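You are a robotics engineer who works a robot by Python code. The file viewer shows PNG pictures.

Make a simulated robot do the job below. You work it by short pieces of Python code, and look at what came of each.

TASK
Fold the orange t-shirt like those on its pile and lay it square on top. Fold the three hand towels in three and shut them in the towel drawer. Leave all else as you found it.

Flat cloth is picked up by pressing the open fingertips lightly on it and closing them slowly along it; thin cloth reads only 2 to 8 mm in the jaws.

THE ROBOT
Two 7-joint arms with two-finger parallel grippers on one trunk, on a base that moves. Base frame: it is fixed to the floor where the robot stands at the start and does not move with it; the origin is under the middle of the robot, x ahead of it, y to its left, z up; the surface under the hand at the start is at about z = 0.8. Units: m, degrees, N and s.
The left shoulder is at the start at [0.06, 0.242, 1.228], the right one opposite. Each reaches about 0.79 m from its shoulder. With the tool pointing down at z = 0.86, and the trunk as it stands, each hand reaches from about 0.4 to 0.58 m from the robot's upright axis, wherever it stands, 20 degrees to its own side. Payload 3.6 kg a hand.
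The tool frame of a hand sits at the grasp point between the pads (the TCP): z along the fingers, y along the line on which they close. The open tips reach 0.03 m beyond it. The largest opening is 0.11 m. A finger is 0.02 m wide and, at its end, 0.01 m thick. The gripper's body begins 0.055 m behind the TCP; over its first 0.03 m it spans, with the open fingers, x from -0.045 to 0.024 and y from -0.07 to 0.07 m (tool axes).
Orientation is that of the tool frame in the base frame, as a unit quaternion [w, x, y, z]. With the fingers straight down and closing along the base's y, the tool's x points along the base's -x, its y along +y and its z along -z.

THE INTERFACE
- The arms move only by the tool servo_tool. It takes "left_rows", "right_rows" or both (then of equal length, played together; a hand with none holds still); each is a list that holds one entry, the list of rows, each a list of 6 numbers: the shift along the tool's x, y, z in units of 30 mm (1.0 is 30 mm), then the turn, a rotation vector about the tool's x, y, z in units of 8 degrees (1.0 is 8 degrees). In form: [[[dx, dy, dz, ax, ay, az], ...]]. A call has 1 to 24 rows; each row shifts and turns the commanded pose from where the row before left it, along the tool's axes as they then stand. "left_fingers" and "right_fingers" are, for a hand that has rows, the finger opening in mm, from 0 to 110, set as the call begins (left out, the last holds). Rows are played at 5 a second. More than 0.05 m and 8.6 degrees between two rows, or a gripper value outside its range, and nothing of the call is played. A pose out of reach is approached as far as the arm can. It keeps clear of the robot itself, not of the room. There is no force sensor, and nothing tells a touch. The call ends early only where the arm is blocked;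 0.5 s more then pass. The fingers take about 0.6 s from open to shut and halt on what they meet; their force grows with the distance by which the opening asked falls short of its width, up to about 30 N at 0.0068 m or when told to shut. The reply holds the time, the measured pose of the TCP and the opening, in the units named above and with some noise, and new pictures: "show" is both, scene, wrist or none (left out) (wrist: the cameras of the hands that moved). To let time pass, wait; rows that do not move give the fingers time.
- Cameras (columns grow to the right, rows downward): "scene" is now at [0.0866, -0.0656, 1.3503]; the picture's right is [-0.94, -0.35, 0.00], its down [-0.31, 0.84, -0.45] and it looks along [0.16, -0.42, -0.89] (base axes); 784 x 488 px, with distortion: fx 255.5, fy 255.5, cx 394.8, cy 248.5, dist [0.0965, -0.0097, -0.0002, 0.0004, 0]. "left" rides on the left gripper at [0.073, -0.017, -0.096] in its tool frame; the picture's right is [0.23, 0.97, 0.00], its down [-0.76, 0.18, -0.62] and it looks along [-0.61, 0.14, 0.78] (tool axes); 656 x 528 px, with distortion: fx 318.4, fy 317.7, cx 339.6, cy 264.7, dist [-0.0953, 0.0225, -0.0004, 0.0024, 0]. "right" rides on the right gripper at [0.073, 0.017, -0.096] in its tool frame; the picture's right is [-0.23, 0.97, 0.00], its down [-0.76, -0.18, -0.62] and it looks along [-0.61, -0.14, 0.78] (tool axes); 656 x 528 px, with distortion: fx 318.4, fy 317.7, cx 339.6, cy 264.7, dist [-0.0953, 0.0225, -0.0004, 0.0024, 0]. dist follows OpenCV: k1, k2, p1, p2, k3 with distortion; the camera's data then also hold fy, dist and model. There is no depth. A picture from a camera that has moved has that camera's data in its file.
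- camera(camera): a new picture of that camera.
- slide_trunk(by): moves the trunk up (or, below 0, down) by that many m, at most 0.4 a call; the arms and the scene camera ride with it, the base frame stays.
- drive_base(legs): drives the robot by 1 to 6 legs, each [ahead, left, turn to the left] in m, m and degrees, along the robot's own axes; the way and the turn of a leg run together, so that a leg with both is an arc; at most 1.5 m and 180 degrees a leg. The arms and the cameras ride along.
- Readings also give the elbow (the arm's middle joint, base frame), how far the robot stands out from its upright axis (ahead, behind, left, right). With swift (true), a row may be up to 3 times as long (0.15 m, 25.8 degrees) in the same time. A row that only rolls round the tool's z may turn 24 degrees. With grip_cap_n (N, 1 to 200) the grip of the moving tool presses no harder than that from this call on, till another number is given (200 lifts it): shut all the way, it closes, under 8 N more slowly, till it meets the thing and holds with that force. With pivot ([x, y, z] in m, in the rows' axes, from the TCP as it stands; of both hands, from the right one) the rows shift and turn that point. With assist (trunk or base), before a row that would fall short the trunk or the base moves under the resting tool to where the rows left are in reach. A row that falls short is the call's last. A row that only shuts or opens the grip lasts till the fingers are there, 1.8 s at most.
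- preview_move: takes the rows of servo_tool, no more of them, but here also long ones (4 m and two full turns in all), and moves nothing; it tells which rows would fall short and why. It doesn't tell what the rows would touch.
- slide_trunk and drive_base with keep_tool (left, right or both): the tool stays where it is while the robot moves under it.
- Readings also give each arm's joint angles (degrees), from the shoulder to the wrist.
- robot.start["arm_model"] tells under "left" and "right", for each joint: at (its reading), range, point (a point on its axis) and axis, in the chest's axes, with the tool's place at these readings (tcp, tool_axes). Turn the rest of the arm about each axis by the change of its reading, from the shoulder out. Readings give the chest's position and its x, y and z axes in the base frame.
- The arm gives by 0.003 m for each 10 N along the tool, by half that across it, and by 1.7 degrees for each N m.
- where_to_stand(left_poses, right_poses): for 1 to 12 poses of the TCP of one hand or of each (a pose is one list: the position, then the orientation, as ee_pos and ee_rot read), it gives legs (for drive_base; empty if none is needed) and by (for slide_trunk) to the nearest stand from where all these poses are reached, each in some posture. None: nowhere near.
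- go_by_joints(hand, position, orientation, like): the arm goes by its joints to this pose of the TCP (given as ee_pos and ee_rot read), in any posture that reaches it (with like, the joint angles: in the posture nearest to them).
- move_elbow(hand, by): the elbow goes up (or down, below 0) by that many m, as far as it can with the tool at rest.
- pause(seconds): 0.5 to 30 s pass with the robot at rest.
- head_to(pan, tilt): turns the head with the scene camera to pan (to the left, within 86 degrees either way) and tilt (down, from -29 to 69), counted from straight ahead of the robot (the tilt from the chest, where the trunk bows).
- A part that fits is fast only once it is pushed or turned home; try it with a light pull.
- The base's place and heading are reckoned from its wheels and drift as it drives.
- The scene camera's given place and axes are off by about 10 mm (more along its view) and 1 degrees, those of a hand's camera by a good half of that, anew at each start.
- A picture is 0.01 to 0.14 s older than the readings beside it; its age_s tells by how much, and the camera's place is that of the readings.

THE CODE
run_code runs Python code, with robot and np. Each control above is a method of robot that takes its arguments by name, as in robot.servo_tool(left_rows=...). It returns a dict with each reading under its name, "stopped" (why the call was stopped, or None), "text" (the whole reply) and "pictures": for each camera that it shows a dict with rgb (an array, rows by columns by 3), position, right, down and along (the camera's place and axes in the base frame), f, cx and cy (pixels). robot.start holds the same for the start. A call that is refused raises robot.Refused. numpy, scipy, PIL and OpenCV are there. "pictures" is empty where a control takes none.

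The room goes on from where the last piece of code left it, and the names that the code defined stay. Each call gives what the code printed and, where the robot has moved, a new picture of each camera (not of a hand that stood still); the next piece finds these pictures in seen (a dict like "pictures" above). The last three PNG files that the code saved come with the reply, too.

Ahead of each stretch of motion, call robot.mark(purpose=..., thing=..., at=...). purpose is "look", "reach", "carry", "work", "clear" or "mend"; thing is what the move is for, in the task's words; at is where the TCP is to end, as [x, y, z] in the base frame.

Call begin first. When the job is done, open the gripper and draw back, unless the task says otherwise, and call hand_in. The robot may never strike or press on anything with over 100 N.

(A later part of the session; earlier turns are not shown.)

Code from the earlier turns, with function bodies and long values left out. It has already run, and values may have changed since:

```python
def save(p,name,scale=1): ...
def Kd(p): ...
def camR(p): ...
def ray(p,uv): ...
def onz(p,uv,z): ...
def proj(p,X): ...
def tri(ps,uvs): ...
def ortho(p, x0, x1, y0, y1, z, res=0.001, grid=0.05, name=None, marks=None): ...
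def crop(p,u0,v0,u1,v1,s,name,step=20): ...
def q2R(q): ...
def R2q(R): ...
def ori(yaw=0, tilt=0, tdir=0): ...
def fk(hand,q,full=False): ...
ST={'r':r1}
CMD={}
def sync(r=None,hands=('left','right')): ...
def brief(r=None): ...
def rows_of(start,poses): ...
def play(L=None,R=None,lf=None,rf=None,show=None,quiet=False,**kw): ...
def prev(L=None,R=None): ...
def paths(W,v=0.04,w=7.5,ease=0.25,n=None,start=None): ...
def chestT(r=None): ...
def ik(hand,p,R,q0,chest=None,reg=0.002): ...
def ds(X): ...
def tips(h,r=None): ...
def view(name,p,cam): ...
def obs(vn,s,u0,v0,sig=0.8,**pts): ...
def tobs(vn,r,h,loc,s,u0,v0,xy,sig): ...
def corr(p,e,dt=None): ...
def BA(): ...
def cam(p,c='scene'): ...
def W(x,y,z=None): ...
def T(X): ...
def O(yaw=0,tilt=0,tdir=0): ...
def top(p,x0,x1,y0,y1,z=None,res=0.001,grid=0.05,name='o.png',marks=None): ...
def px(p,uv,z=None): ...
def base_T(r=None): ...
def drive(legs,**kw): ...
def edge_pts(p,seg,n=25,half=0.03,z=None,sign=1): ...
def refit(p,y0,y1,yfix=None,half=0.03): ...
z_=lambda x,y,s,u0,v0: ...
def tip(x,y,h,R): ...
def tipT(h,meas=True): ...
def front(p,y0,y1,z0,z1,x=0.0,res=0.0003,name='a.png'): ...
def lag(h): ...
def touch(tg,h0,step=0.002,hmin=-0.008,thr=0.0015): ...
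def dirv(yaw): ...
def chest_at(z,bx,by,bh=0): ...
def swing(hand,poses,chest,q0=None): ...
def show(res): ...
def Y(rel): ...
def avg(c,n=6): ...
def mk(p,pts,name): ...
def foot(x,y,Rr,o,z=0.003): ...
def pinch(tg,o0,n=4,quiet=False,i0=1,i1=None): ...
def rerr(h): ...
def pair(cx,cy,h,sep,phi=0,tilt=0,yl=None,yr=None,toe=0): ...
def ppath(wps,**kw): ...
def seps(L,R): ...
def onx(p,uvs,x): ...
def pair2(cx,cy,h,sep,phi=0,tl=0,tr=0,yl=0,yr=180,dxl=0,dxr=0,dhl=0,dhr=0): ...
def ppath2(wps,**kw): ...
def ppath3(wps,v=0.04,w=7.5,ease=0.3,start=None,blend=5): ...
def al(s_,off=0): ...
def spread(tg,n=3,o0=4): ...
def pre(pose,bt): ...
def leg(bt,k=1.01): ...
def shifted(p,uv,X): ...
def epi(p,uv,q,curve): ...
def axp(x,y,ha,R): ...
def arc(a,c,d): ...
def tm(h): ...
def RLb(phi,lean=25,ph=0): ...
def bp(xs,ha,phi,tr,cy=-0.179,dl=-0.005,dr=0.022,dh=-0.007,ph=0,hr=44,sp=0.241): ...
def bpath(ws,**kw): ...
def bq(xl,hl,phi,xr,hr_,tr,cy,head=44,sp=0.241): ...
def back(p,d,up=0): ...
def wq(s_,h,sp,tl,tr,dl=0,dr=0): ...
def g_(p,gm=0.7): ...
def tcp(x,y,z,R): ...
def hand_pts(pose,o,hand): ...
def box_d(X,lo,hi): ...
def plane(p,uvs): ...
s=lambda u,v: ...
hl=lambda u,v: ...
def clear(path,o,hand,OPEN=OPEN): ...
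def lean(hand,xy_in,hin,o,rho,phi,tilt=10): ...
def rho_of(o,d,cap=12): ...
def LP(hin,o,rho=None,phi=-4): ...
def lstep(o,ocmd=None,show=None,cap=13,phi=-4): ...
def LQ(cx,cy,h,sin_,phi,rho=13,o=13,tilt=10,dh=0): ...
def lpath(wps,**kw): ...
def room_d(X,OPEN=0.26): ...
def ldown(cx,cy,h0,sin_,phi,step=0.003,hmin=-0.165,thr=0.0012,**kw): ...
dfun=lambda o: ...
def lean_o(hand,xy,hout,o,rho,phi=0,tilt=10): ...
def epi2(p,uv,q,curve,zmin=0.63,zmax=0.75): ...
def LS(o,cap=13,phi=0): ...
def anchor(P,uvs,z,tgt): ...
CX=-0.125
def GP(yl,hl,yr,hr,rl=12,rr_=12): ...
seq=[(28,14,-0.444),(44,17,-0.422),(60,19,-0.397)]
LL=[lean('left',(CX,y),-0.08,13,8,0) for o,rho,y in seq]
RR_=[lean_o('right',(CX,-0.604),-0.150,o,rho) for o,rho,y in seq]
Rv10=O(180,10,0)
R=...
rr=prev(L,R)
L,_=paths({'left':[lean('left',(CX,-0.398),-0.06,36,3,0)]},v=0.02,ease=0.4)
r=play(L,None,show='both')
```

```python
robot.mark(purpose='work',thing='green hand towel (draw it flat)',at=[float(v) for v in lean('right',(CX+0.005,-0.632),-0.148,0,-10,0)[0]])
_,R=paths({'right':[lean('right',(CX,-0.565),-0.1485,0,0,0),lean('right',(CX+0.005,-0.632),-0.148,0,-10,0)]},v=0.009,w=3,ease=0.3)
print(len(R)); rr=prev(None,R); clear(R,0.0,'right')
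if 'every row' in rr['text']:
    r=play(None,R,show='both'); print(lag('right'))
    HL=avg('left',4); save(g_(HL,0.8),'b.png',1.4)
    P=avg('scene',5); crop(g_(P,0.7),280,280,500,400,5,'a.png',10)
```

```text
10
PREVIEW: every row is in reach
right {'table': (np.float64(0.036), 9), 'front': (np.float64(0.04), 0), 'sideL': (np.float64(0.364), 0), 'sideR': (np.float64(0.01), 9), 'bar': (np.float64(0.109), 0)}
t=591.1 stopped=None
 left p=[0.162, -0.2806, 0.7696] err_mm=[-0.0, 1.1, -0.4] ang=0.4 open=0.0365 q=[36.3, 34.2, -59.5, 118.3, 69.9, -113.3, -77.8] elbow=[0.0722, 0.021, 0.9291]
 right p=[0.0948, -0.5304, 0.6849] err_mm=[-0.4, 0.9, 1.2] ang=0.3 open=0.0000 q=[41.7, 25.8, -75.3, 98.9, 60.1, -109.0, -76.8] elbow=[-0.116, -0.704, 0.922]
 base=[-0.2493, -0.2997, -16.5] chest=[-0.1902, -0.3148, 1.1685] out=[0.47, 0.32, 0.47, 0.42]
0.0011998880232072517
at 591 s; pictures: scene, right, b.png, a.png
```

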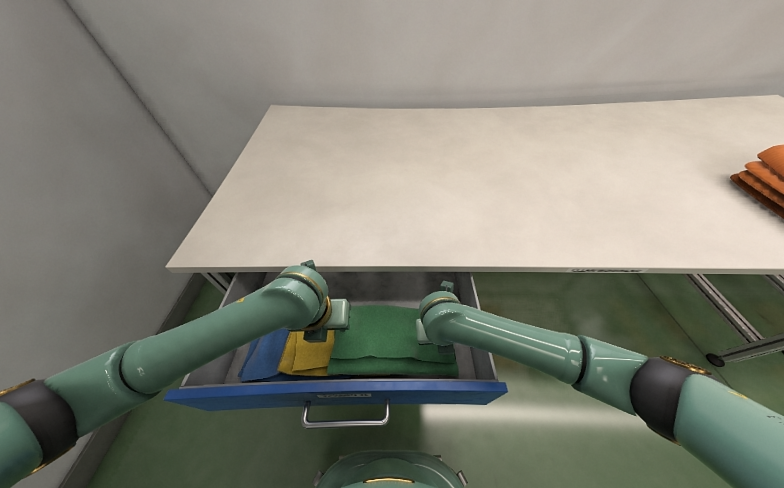

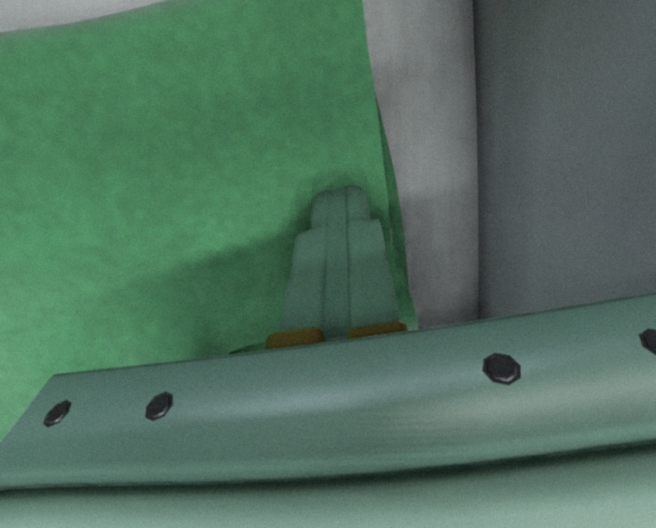

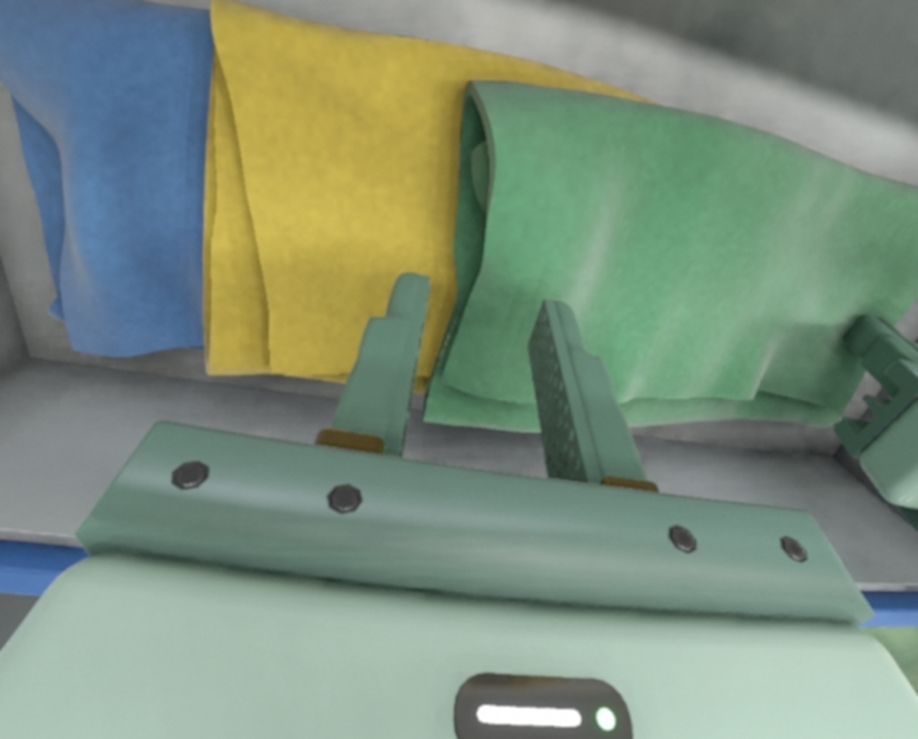

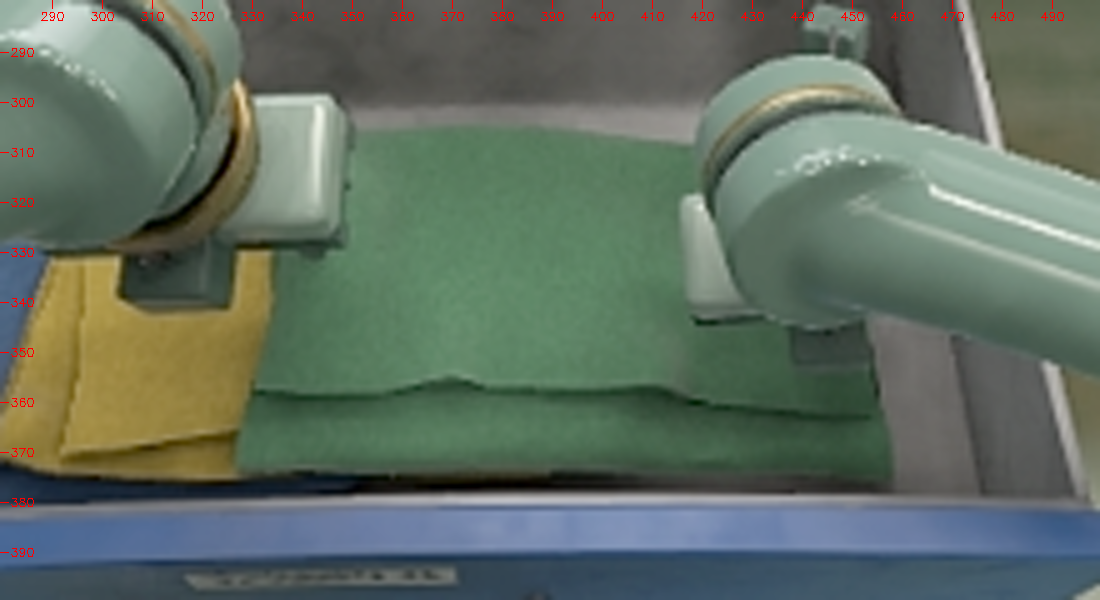

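```python
Rp=O(-180,32,0); PY=-0.315; PZ=0.738
def pushpose(xf,z=PZ,Rr=None):
    """closed tips' leading (far) edge at x=xf"""
    Rr=Rr or Rp; c=W(xf,PY,z)-Rr.apply([0.01,0,0.03]); return (c,Rr)
print(np.round(Rp.as_matrix(),2))
Lw=[lean('left',(CX-0.01,-0.39),0.0,36,2,0,12),tip(-0.23,-0.33,0.018,O(-180,16,0)),pushpose(-0.283,0.785,O(-180,24,0)),pushpose(-0.275)]
Rw=[lean('right',(CX+0.005,-0.622),-0.10,0,-8,0),lean('right',(CX,-0.625),-0.02,0,-3,0),tip(-0.14,-0.70,0.06,Rv10),tip(-0.15,-0.76,0.07,Rv10)]
L,R=paths({'left':Lw,'right':Rw},v=0.035,ease=0.5)
Lp,_=paths({'left':[pushpose(0.007)]},v=0.025,start={'left':L[-1],'right':R[-1]})
print(len(L),len(Lp)); rr=prev(L+Lp,R); clear(L,0.01,'left'); clear(R,0.05,'right')
print(room_d(hand_pts(pushpose(0.007),0.0,'left'),0.0))
```

```text
[[ 0.81 -0.28  0.51]
 [-0.23 -0.96 -0.15]
 [ 0.53  0.   -0.85]]
14 14
PREVIEW: left hand would fall short: row 5, 6, 7, 8, 9 (row 5: joint 4 at its end (1 is at the shoulder); short by 0.009 m and 0.0 degrees; another posture of the arm reaches the last pose; with assist the robot looks for a place from which the rows are in reach)
left {'table': (np.float64(0.097), 0), 'front': (np.float64(0.021), 13), 'sideL': (np.float64(0.148), 13), 'sideR': (np.float64(0.274), 0), 'bar': (np.float64(0.027), 13)}
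right {'table': (np.float64(0.036), 0), 'front': (np.float64(0.045), 0), 'sideL': (np.float64(0.405), 0), 'sideR': (np.float64(0.013), 0), 'bar': (np.float64(0.125), 0)}
{'table': np.float64(0.014196985260396899), 'front': np.float64(-0.0010000000000000338), 'sideL': np.float64(0.1379541928373893), 'sideR': np.float64(0.3276985799807737), 'bar': np.float64(0.03405187557932172)}
at 591 s; pictures: scene
```

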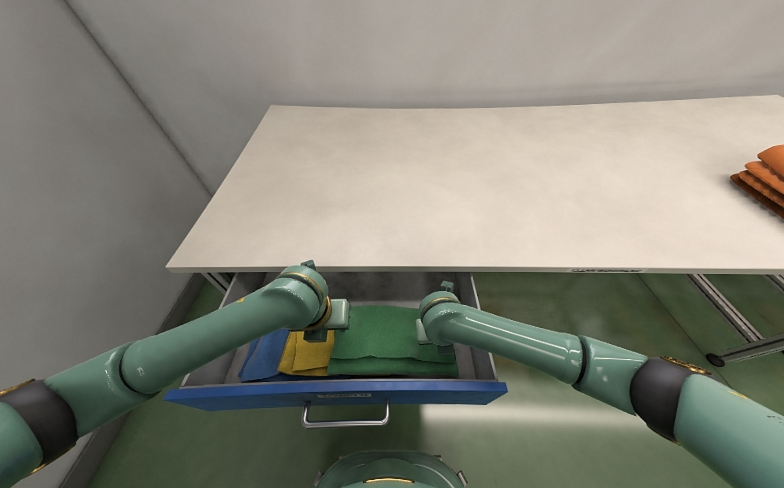

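```python
robot.mark(purpose='clear',thing='green hand towel',at=[float(v) for v in CMD['right'][0]+np.array([0,0,0.08])])
r=robot.slide_trunk(by=0.08); ST['r']=r; sync(r); brief(r); print(tipT('left'),tipT('right'))
P=avg('scene',6); HL=avg('left',4)
crop(g_(P,0.7),230,285,490,400,4,'a.png',10); save(g_(HL,0.8),'b.png',1.5)
```

```text
t=592.7 stopped=None
 left p=[0.1619, -0.2809, 0.8494] err_mm=[0.0, 0.0, 0.0] ang=0.0 open=0.0365 q=[48.6, 37.3, -75.7, 113.4, 73.0, -100.7, -76.0] elbow=[0.101, 0.025, 1.058]
 right p=[0.0949, -0.5299, 0.7627] err_mm=[0.0, 0.0, 0.0] ang=0.0 open=0.0000 q=[43.2, 24.7, -79.5, 93.8, 61.5, -104.4, -78.3] elbow=[-0.1161, -0.6981, 1.016]
 base=[-0.2493, -0.2997, -16.5] chest=[-0.2127, -0.308, 1.2486] out=[0.47, 0.32, 0.47, 0.41]
[-0.1254 -0.3743  0.0182] [-0.1206 -0.6358 -0.0681]
at 593 s; pictures: scene, right, left, a.png, b.png
```

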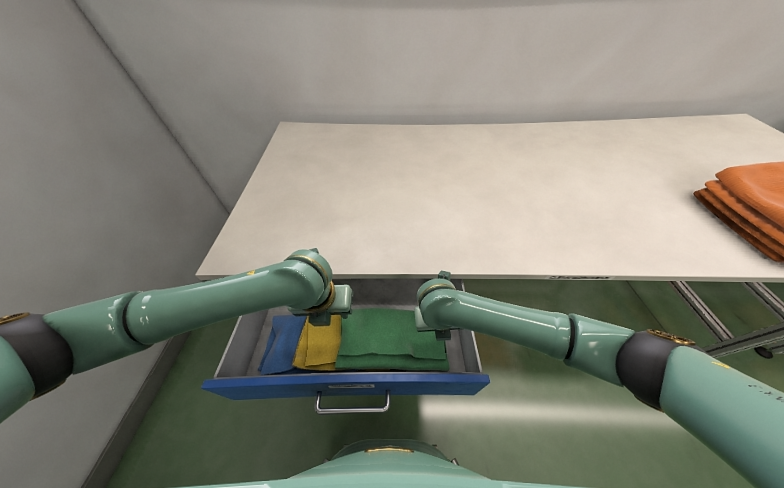

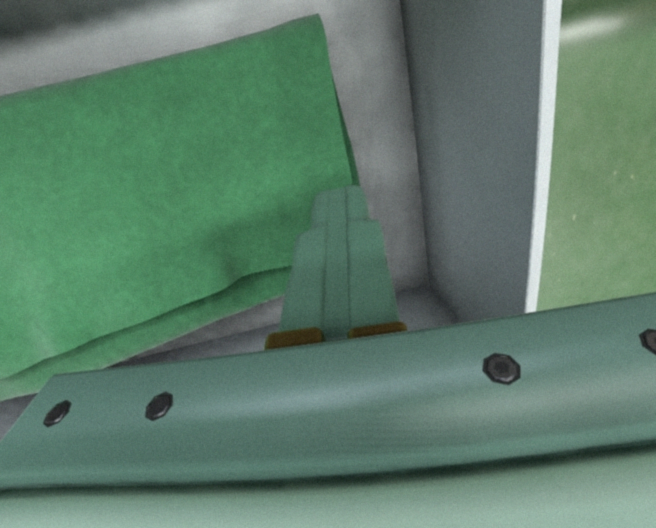

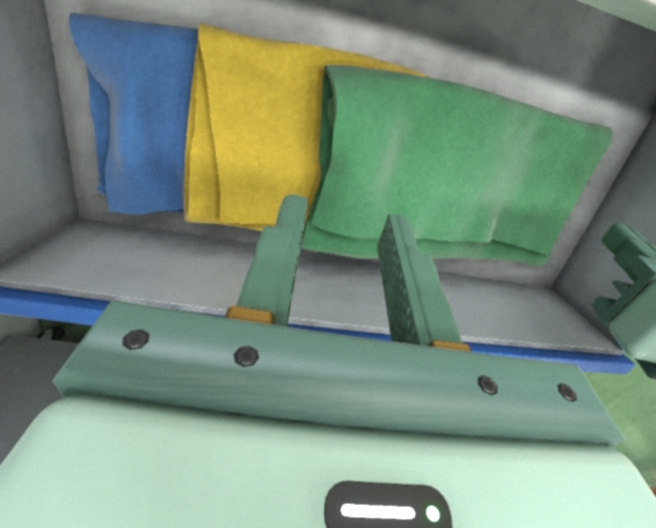

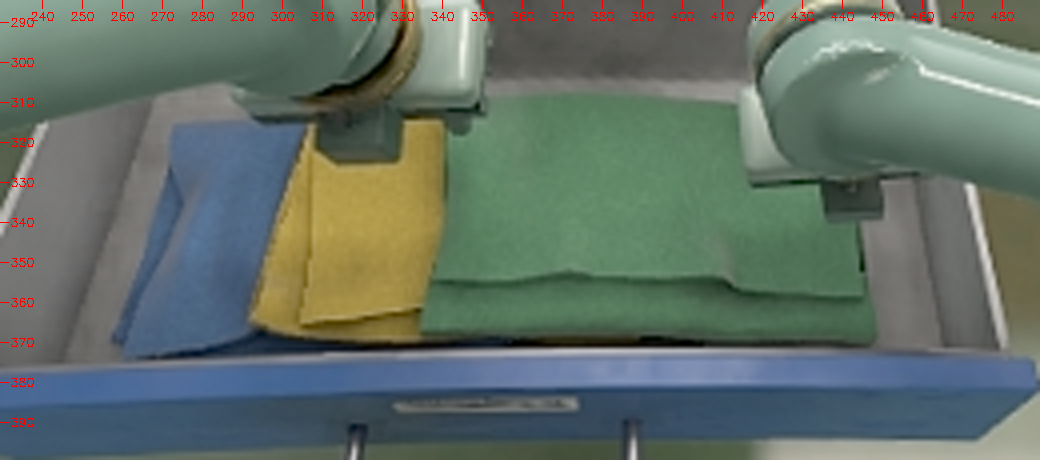

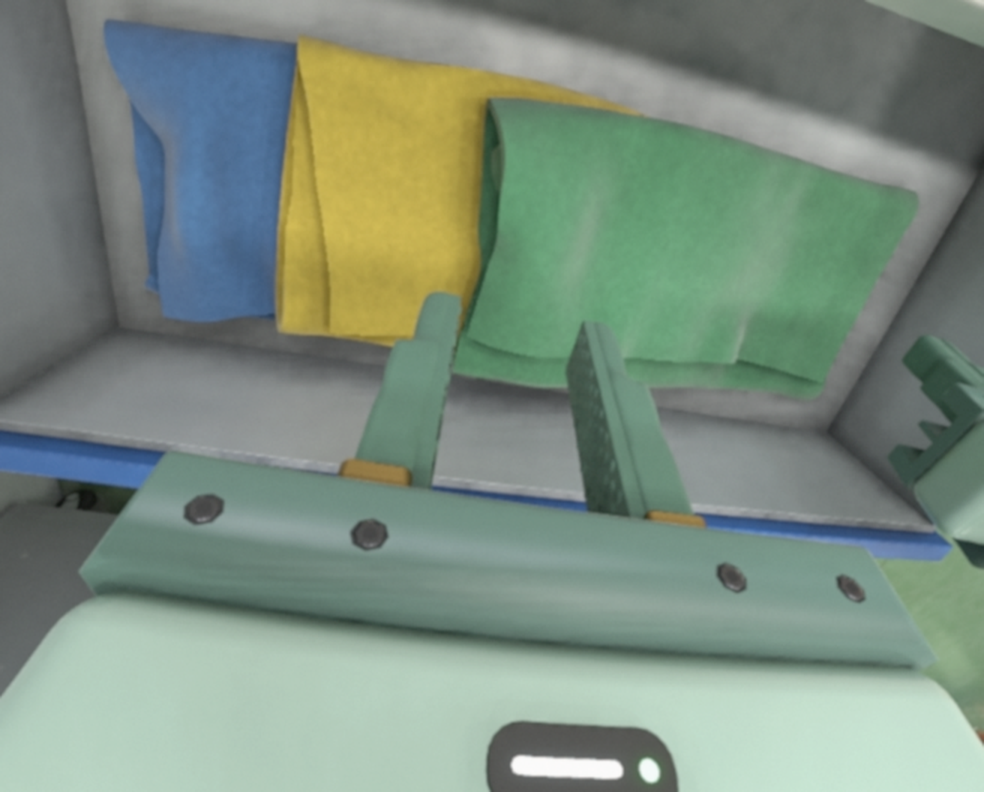

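```python
X,e=tri([P,HL],[(336.5,354.5),(311.5,225)]); print('flap corner',T(X).round(3),np.round(e,4))
print('top of the left end',[epi2(HL,uv,P,[(341,318),(341,330),(340.5,340),(339,348),(336.5,354.5)],0.66,0.76) for uv in [(334,95),(335,115),(332,140),(327,175)]])
Lw=[tip(-0.22,-0.335,0.02,O(-180,15,0)),pushpose(-0.283,0.79,O(-180,24,0)),pushpose(-0.275)]
Rw=[lean('right',(CX,-0.628),0.0,0,-4,0),tip(-0.14,-0.69,0.065,Rv10),tip(-0.15,-0.75,0.075,Rv10)]
L,R=paths({'left':Lw,'right':Rw},v=0.033,ease=0.5)
Lp,_=paths({'left':[pushpose(0.007)]},v=0.025,start={'left':L[-1],'right':R[-1]})
print(len(L),len(Lp)); rr=prev(L+Lp,R); clear(L,0.02,'left'); clear(R,0.05,'right')
```

```text
flap corner [-0.176 -0.368  0.698] [0.0012 0.0012]
top of the left end [([-0.0719, -0.3671, 0.6848], 2.1), ([-0.0846, -0.3687, 0.7094], 0.7), ([-0.1014, -0.3698, 0.714], 0.0), ([-0.1285, -0.3721, 0.7083], 0.1)]
11 14
PREVIEW: every row is in reach
left {'table': (np.float64(0.131), 0), 'front': (np.float64(0.021), 10), 'sideL': (np.float64(0.148), 10), 'sideR': (np.float64(0.303), 0), 'bar': (np.float64(0.026), 10)}
right {'table': (np.float64(0.079), 0), 'front': (np.float64(0.061), 0), 'sideL': (np.float64(0.419), 0), 'sideR': (np.float64(0.033), 0), 'bar': (np.float64(0.16), 0)}
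at 593 s; pictures: scene
```

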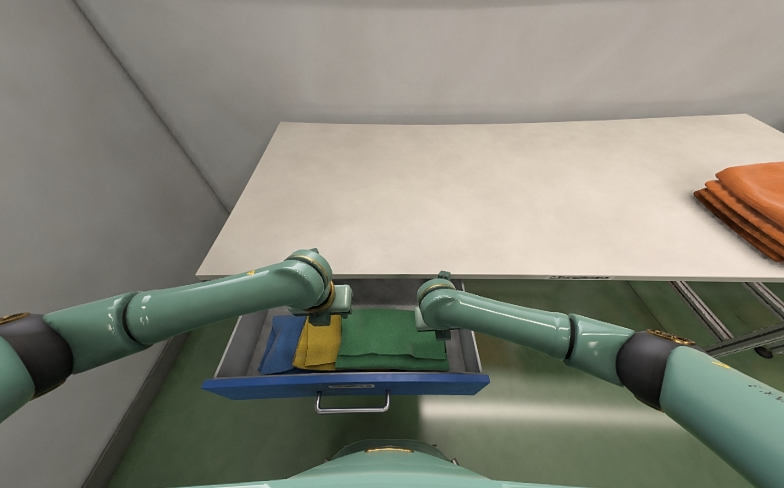

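```python
robot.mark(purpose='reach',thing='towel drawer (front)',at=[float(v) for v in pushpose(-0.255)[0]])
r=play(L,R,lf=0,rf=50,show='both')
P=avg('scene',5); crop(g_(P,0.7),230,285,490,425,4,'a.png',10)
```

```text
t=595.4 stopped=None
 left p=[0.0162, -0.1785, 0.7578] err_mm=[0.5, 0.2, -0.3] ang=0.5 open=0.0000 q=[22.8, 48.6, -97.7, 122.9, 6.1, -92.3, -51.9] elbow=[-0.0032, 0.1061, 1.0279]
 right p=[0.0342, -0.6371, 0.9071] err_mm=[0.5, -0.5, 0.8] ang=0.4 open=0.0499 q=[46.4, 58.4, -66.0, 127.6, 82.4, -102.2, -84.1] elbow=[-0.2099, -0.8239, 1.1142]
 base=[-0.2493, -0.2997, -16.5] chest=[-0.2134, -0.3079, 1.2488] out=[0.45, 0.32, 0.52, 0.56]
at 595 s; pictures: scene, right, left, a.png
```

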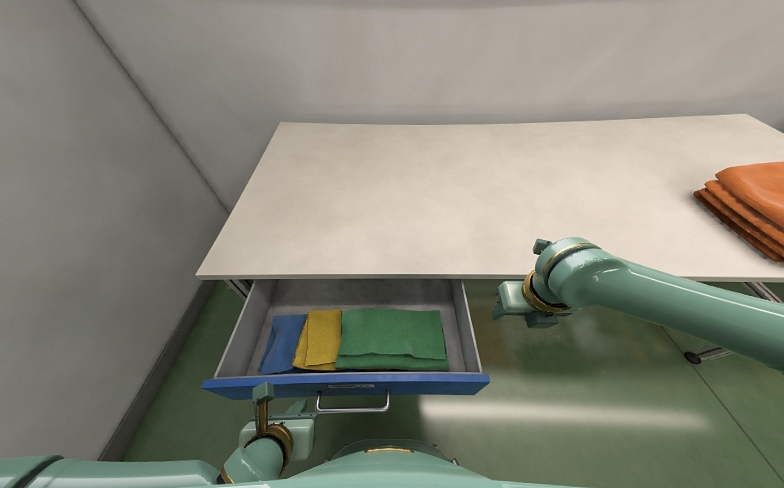

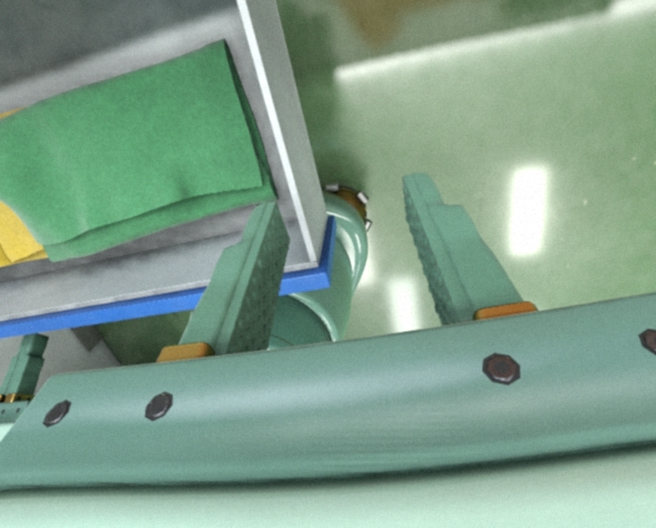

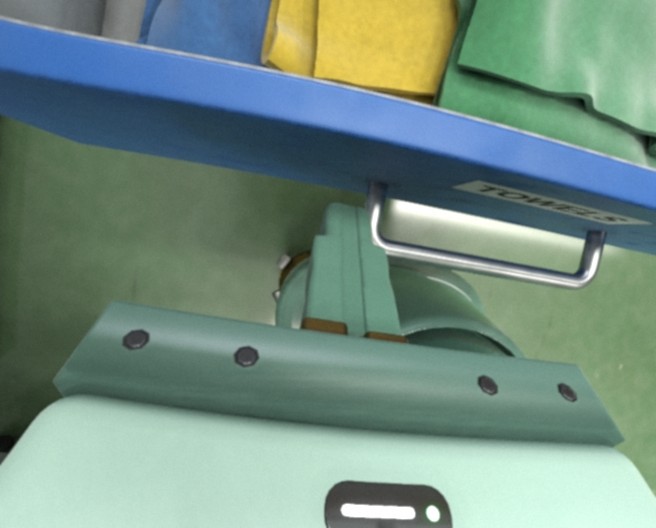

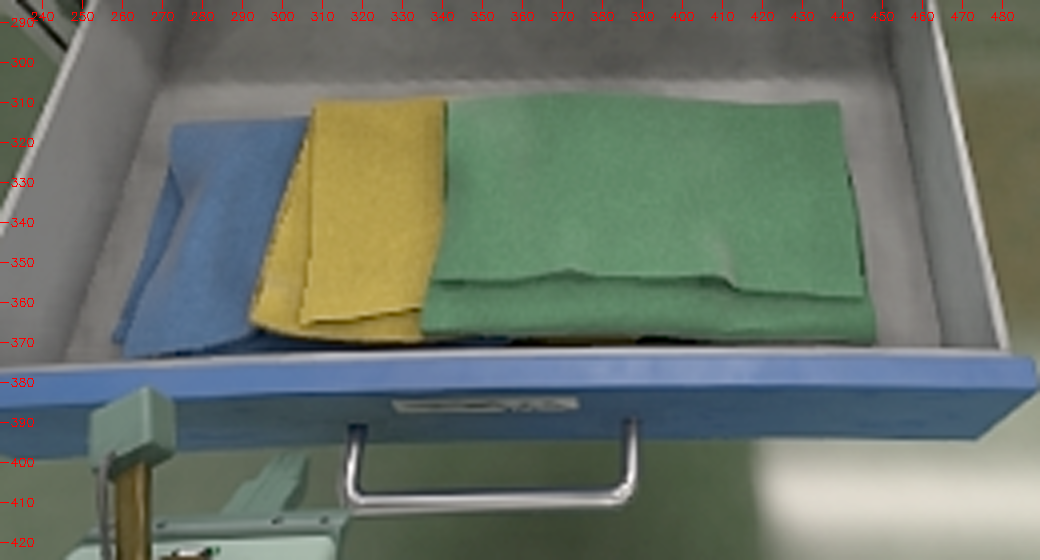

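```python
robot.mark(purpose='work',thing='towel drawer (push shut)',at=[float(v) for v in pushpose(0.007)[0]])
L,_=paths({'left':[pushpose(-0.155)]},v=0.016,ease=0.6)
r=play(L,None,show='both')
P=avg('scene',5); crop(g_(P,0.7),230,265,490,405,4,'a.png',10)
```

```text
t=598.1 stopped=None
 left p=[0.1297, -0.2117, 0.7578] err_mm=[-1.3, 0.2, -0.3] ang=0.1 open=0.0000 q=[37.1, 45.7, -93.2, 113.6, 20.2, -80.7, -63.3] elbow=[0.0509, 0.0781, 1.0431]
 right p=[0.0344, -0.6375, 0.907] err_mm=[0.7, -0.9, 0.7] ang=0.4 open=0.0499 q=[46.4, 58.3, -66.0, 127.5, 82.4, -102.3, -84.1] elbow=[-0.2099, -0.8239, 1.1142]
 base=[-0.2493, -0.2997, -16.5] chest=[-0.2135, -0.3079, 1.2489] out=[0.45, 0.32, 0.51, 0.56]
at 598 s; pictures: scene, left, a.png
```

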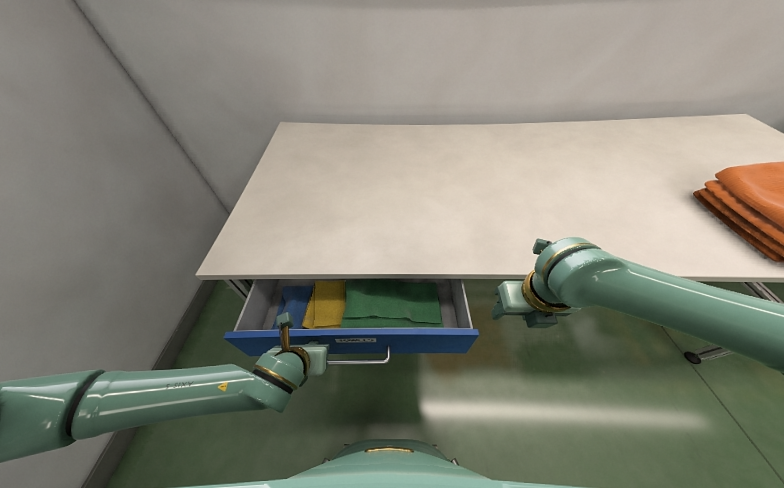

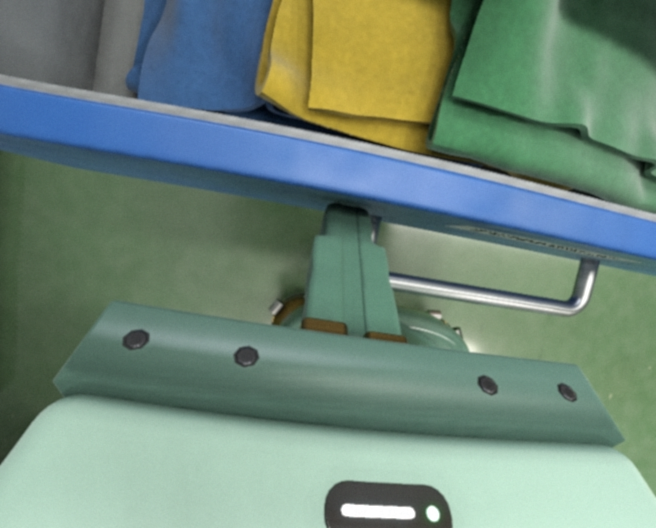

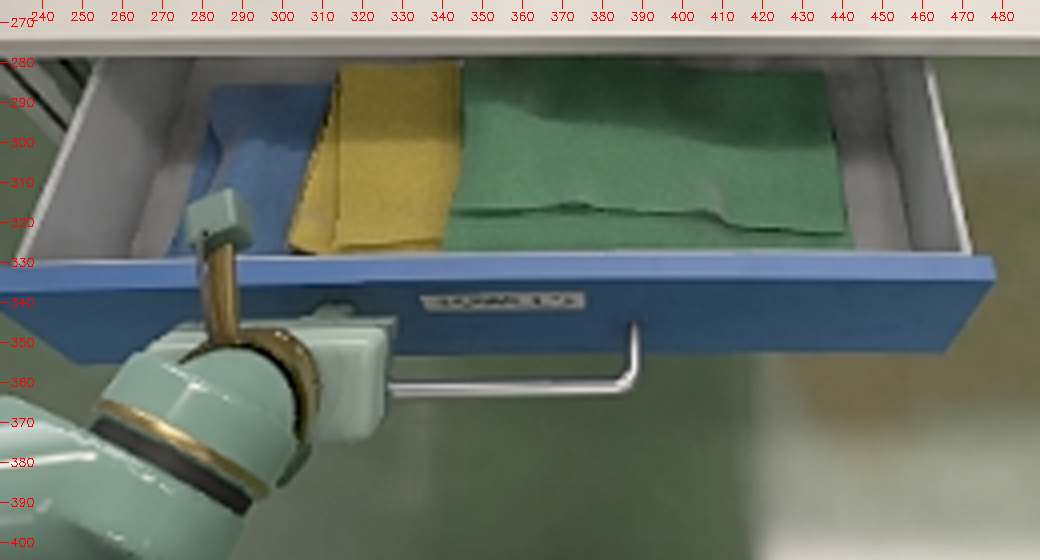

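```python
def xl(): 
    return (T(np.array(ST['r']['left_ee_pos']))-T(CMD['left'][0]))[0]
L,_=paths({'left':[pushpose(0.004)]},v=0.016,ease=0.7)
rr=prev(L,None)
r=play(L,None,show='both'); print('lag x',xl())
xf=0.004
while xl()>-0.004 and xf<0.02 and not r['stopped']:
    xf+=0.004; r=play([pushpose(xf)]*2,None,quiet=True,show='both'); print(round(xf,4),'lag x %.4f'%xl(),'tip x %.4f'%(xf+xl()))
```

```text
PREVIEW: every row is in reach
t=601.6 stopped=None
 left p=[0.2811, -0.2553, 0.7596] err_mm=[-2.6, 0.7, 1.5] ang=0.2 open=0.0000 q=[51.8, 35.7, -90.3, 87.6, 34.5, -62.5, -83.3] elbow=[0.1069, 0.0138, 1.06]
 right p=[0.0338, -0.6372, 0.9073] err_mm=[0.1, -0.6, 1.0] ang=0.4 open=0.0499 q=[46.4, 58.3, -66.0, 127.4, 82.4, -102.2, -84.1] elbow=[-0.21, -0.823, 1.114]
 base=[-0.2494, -0.2997, -16.5] chest=[-0.2144, -0.3075, 1.2488] out=[0.52, 0.32, 0.46, 0.56]
lag x -0.002724743970993024
0.008 lag x -0.0066 tip x 0.0014
at 602 s; pictures: scene, left
```

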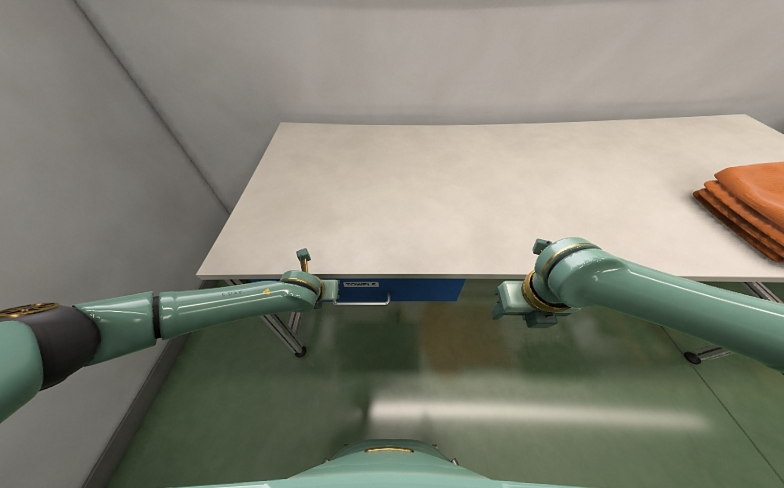

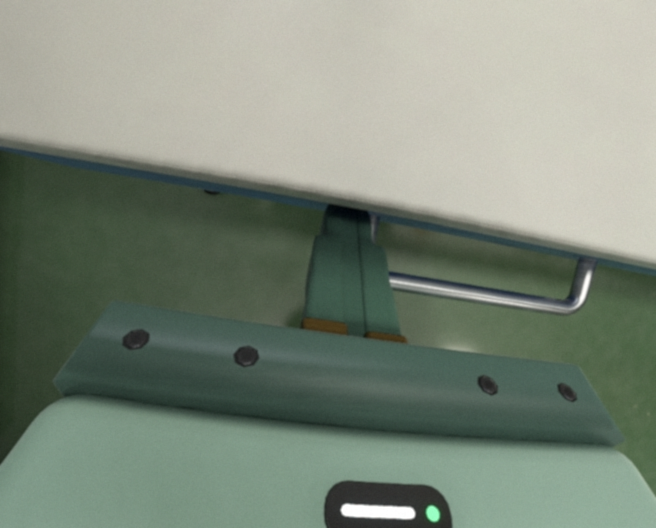

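```python
e=pushpose(-0.15,0.83,O(-180,20,0)); e=(e[0]+(W(0,0.05,0)-W(0,0,0)),e[1])
robot.mark(purpose='clear',thing='towel drawer',at=[float(v) for v in e[0]])
L,_=paths({'left':[pushpose(-0.045,0.745),e]},v=0.03,ease=0.6)
rr=prev(L,None)
r=play(L[:2],None,quiet=True); r=play(L[2:],None,lf=50,show='both')
P=avg('scene',8); HL=avg('left',4)
crop(g_(P,0.7),190,250,500,340,3,'a.png',10); save(HL,'b.png',1.4); crop(P,660,140,784,290,6,'c.png',20)
```

```text
PREVIEW: every row is in reach
t=604.9 stopped=None
 left p=[0.1545, -0.1662, 0.8551] err_mm=[0.3, 0.4, 0.3] ang=0.4 open=0.0495 q=[52.2, 60.5, -89.8, 129.2, 52.3, -84.2, -75.0] elbow=[0.0728, 0.127, 1.124]
 right p=[0.0343, -0.6374, 0.907] err_mm=[0.6, -0.8, 0.7] ang=0.3 open=0.0499 q=[46.4, 58.3, -66.0, 127.5, 82.5, -102.3, -84.1] elbow=[-0.21, -0.824, 1.1131]
 base=[-0.2493, -0.2998, -16.5] chest=[-0.2132, -0.3079, 1.2484] out=[0.45, 0.32, 0.56, 0.56]
at 605 s; pictures: scene, left, a.png, b.png, c.png
```

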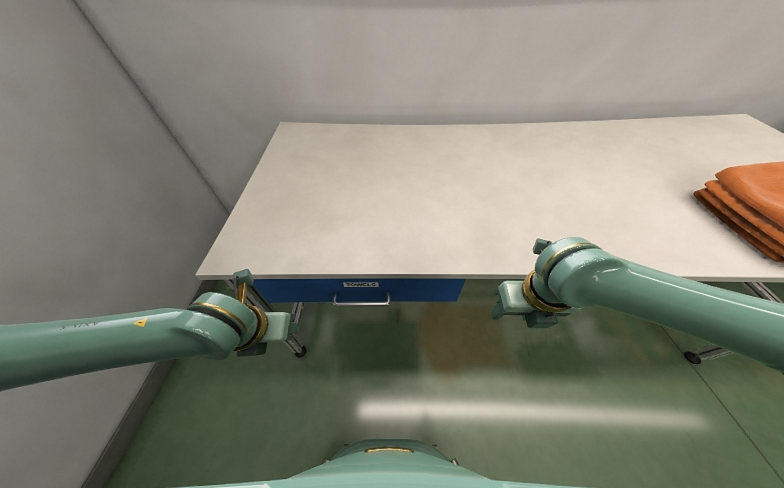

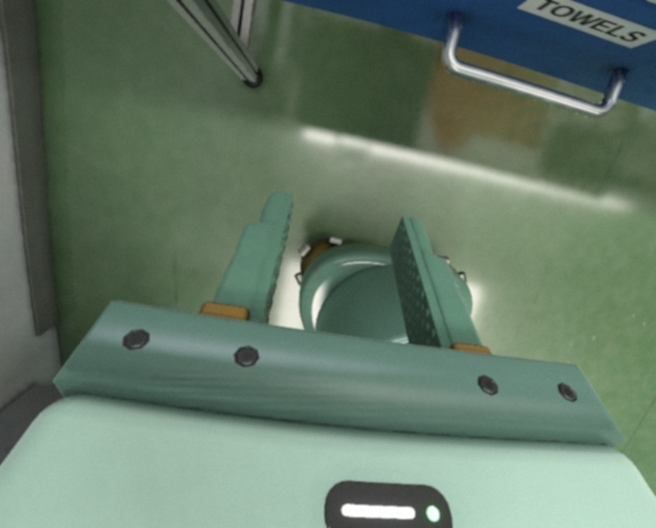

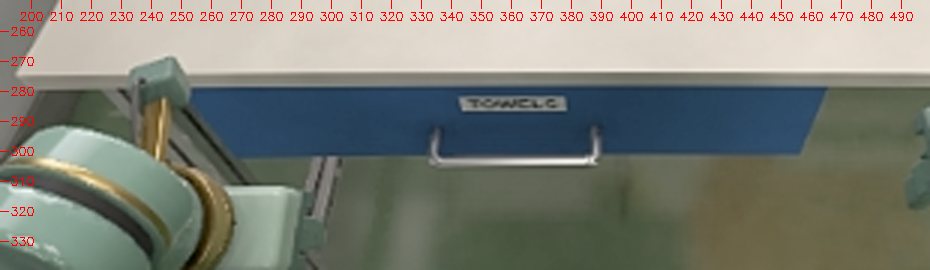

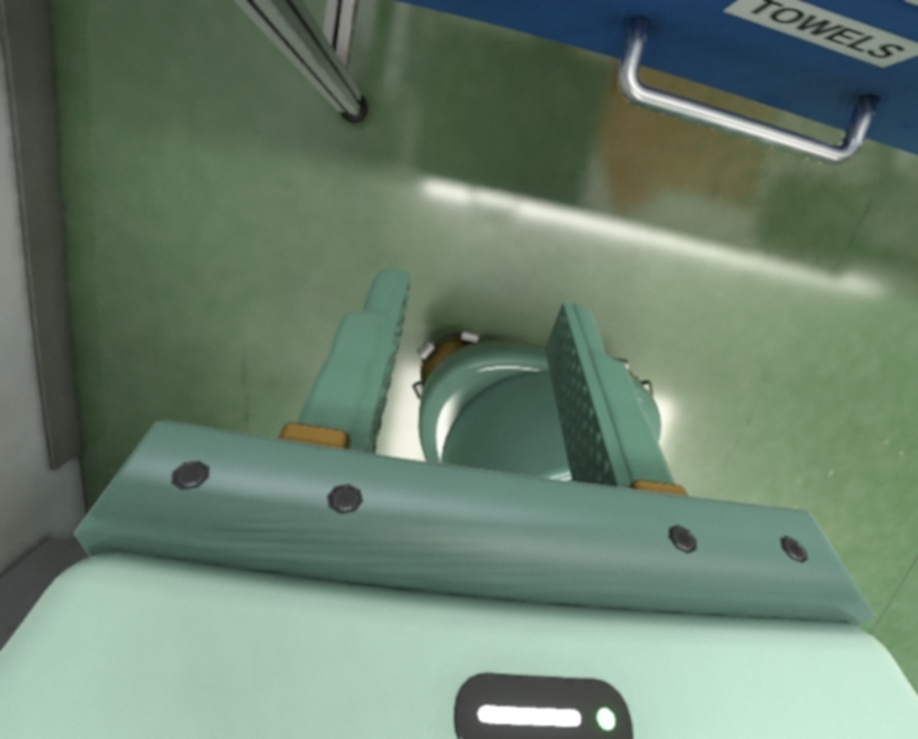

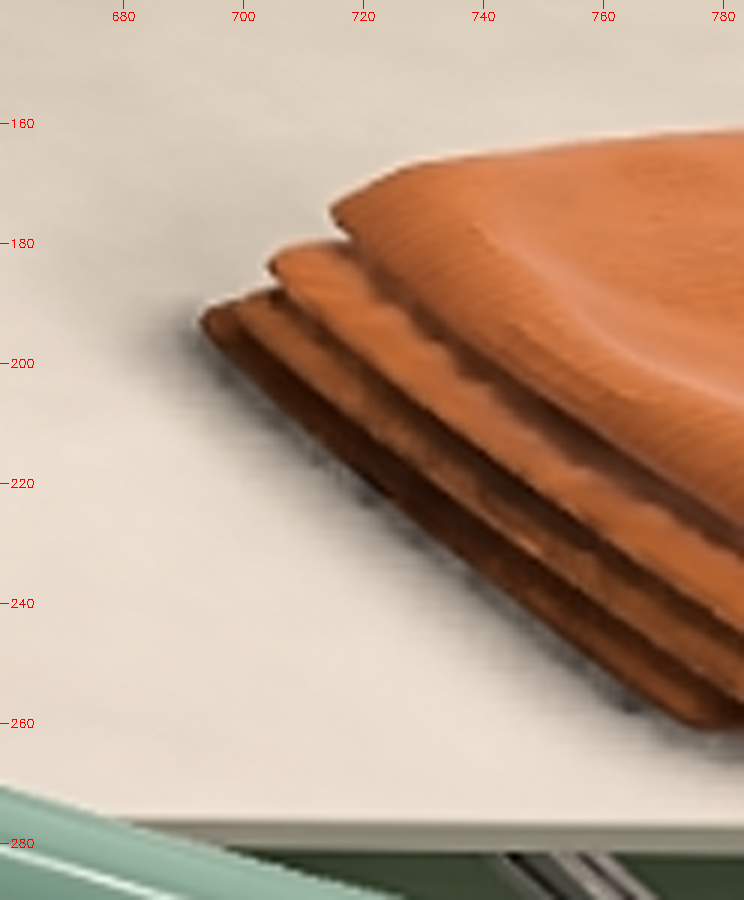

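```python
s=lambda u,v:(190+(u+0.5)/3-0.5,250+(v+0.5)/3-0.5); h=lambda u,v:((u+0.5)/1.4-0.5,(v+0.5)/1.4-0.5)
for nm,a,b in [('left post root',s(438,131),h(640,26)),('right post root',s(596,129),h(868,103)),('left bend',s(436,159),h(631,88)),('right bend',s(595,159),h(845,150)),('label bottom right',s(566,111),h(881,67))]:
    X,e=tri([P,HL],[a,b]); print(nm,T(X).round(4),np.round(e,4))
ed=edge_pts(P,[(0,-0.1),(0,-0.8)],n=30,half=0.022); print('table edge x',ed[:,0].mean().round(4))
```

```text
left post root [ 0.002  -0.3364  0.6872] [0.0005 0.0005]
right post root [ 0.0024 -0.4967  0.689 ] [0.0005 0.0005]
left bend [-0.0318 -0.3395  0.6912] [0.0013 0.0013]
right bend [-0.0274 -0.4961  0.6849] [0.0008 0.0008]
label bottom right [ 0.0054 -0.4672  0.7209] [0. 0.]
table edge x 0.0009
at 605 s; pictures: none, as the robot has not moved
```

Request:
hand_in()

```text
Handed in.
```

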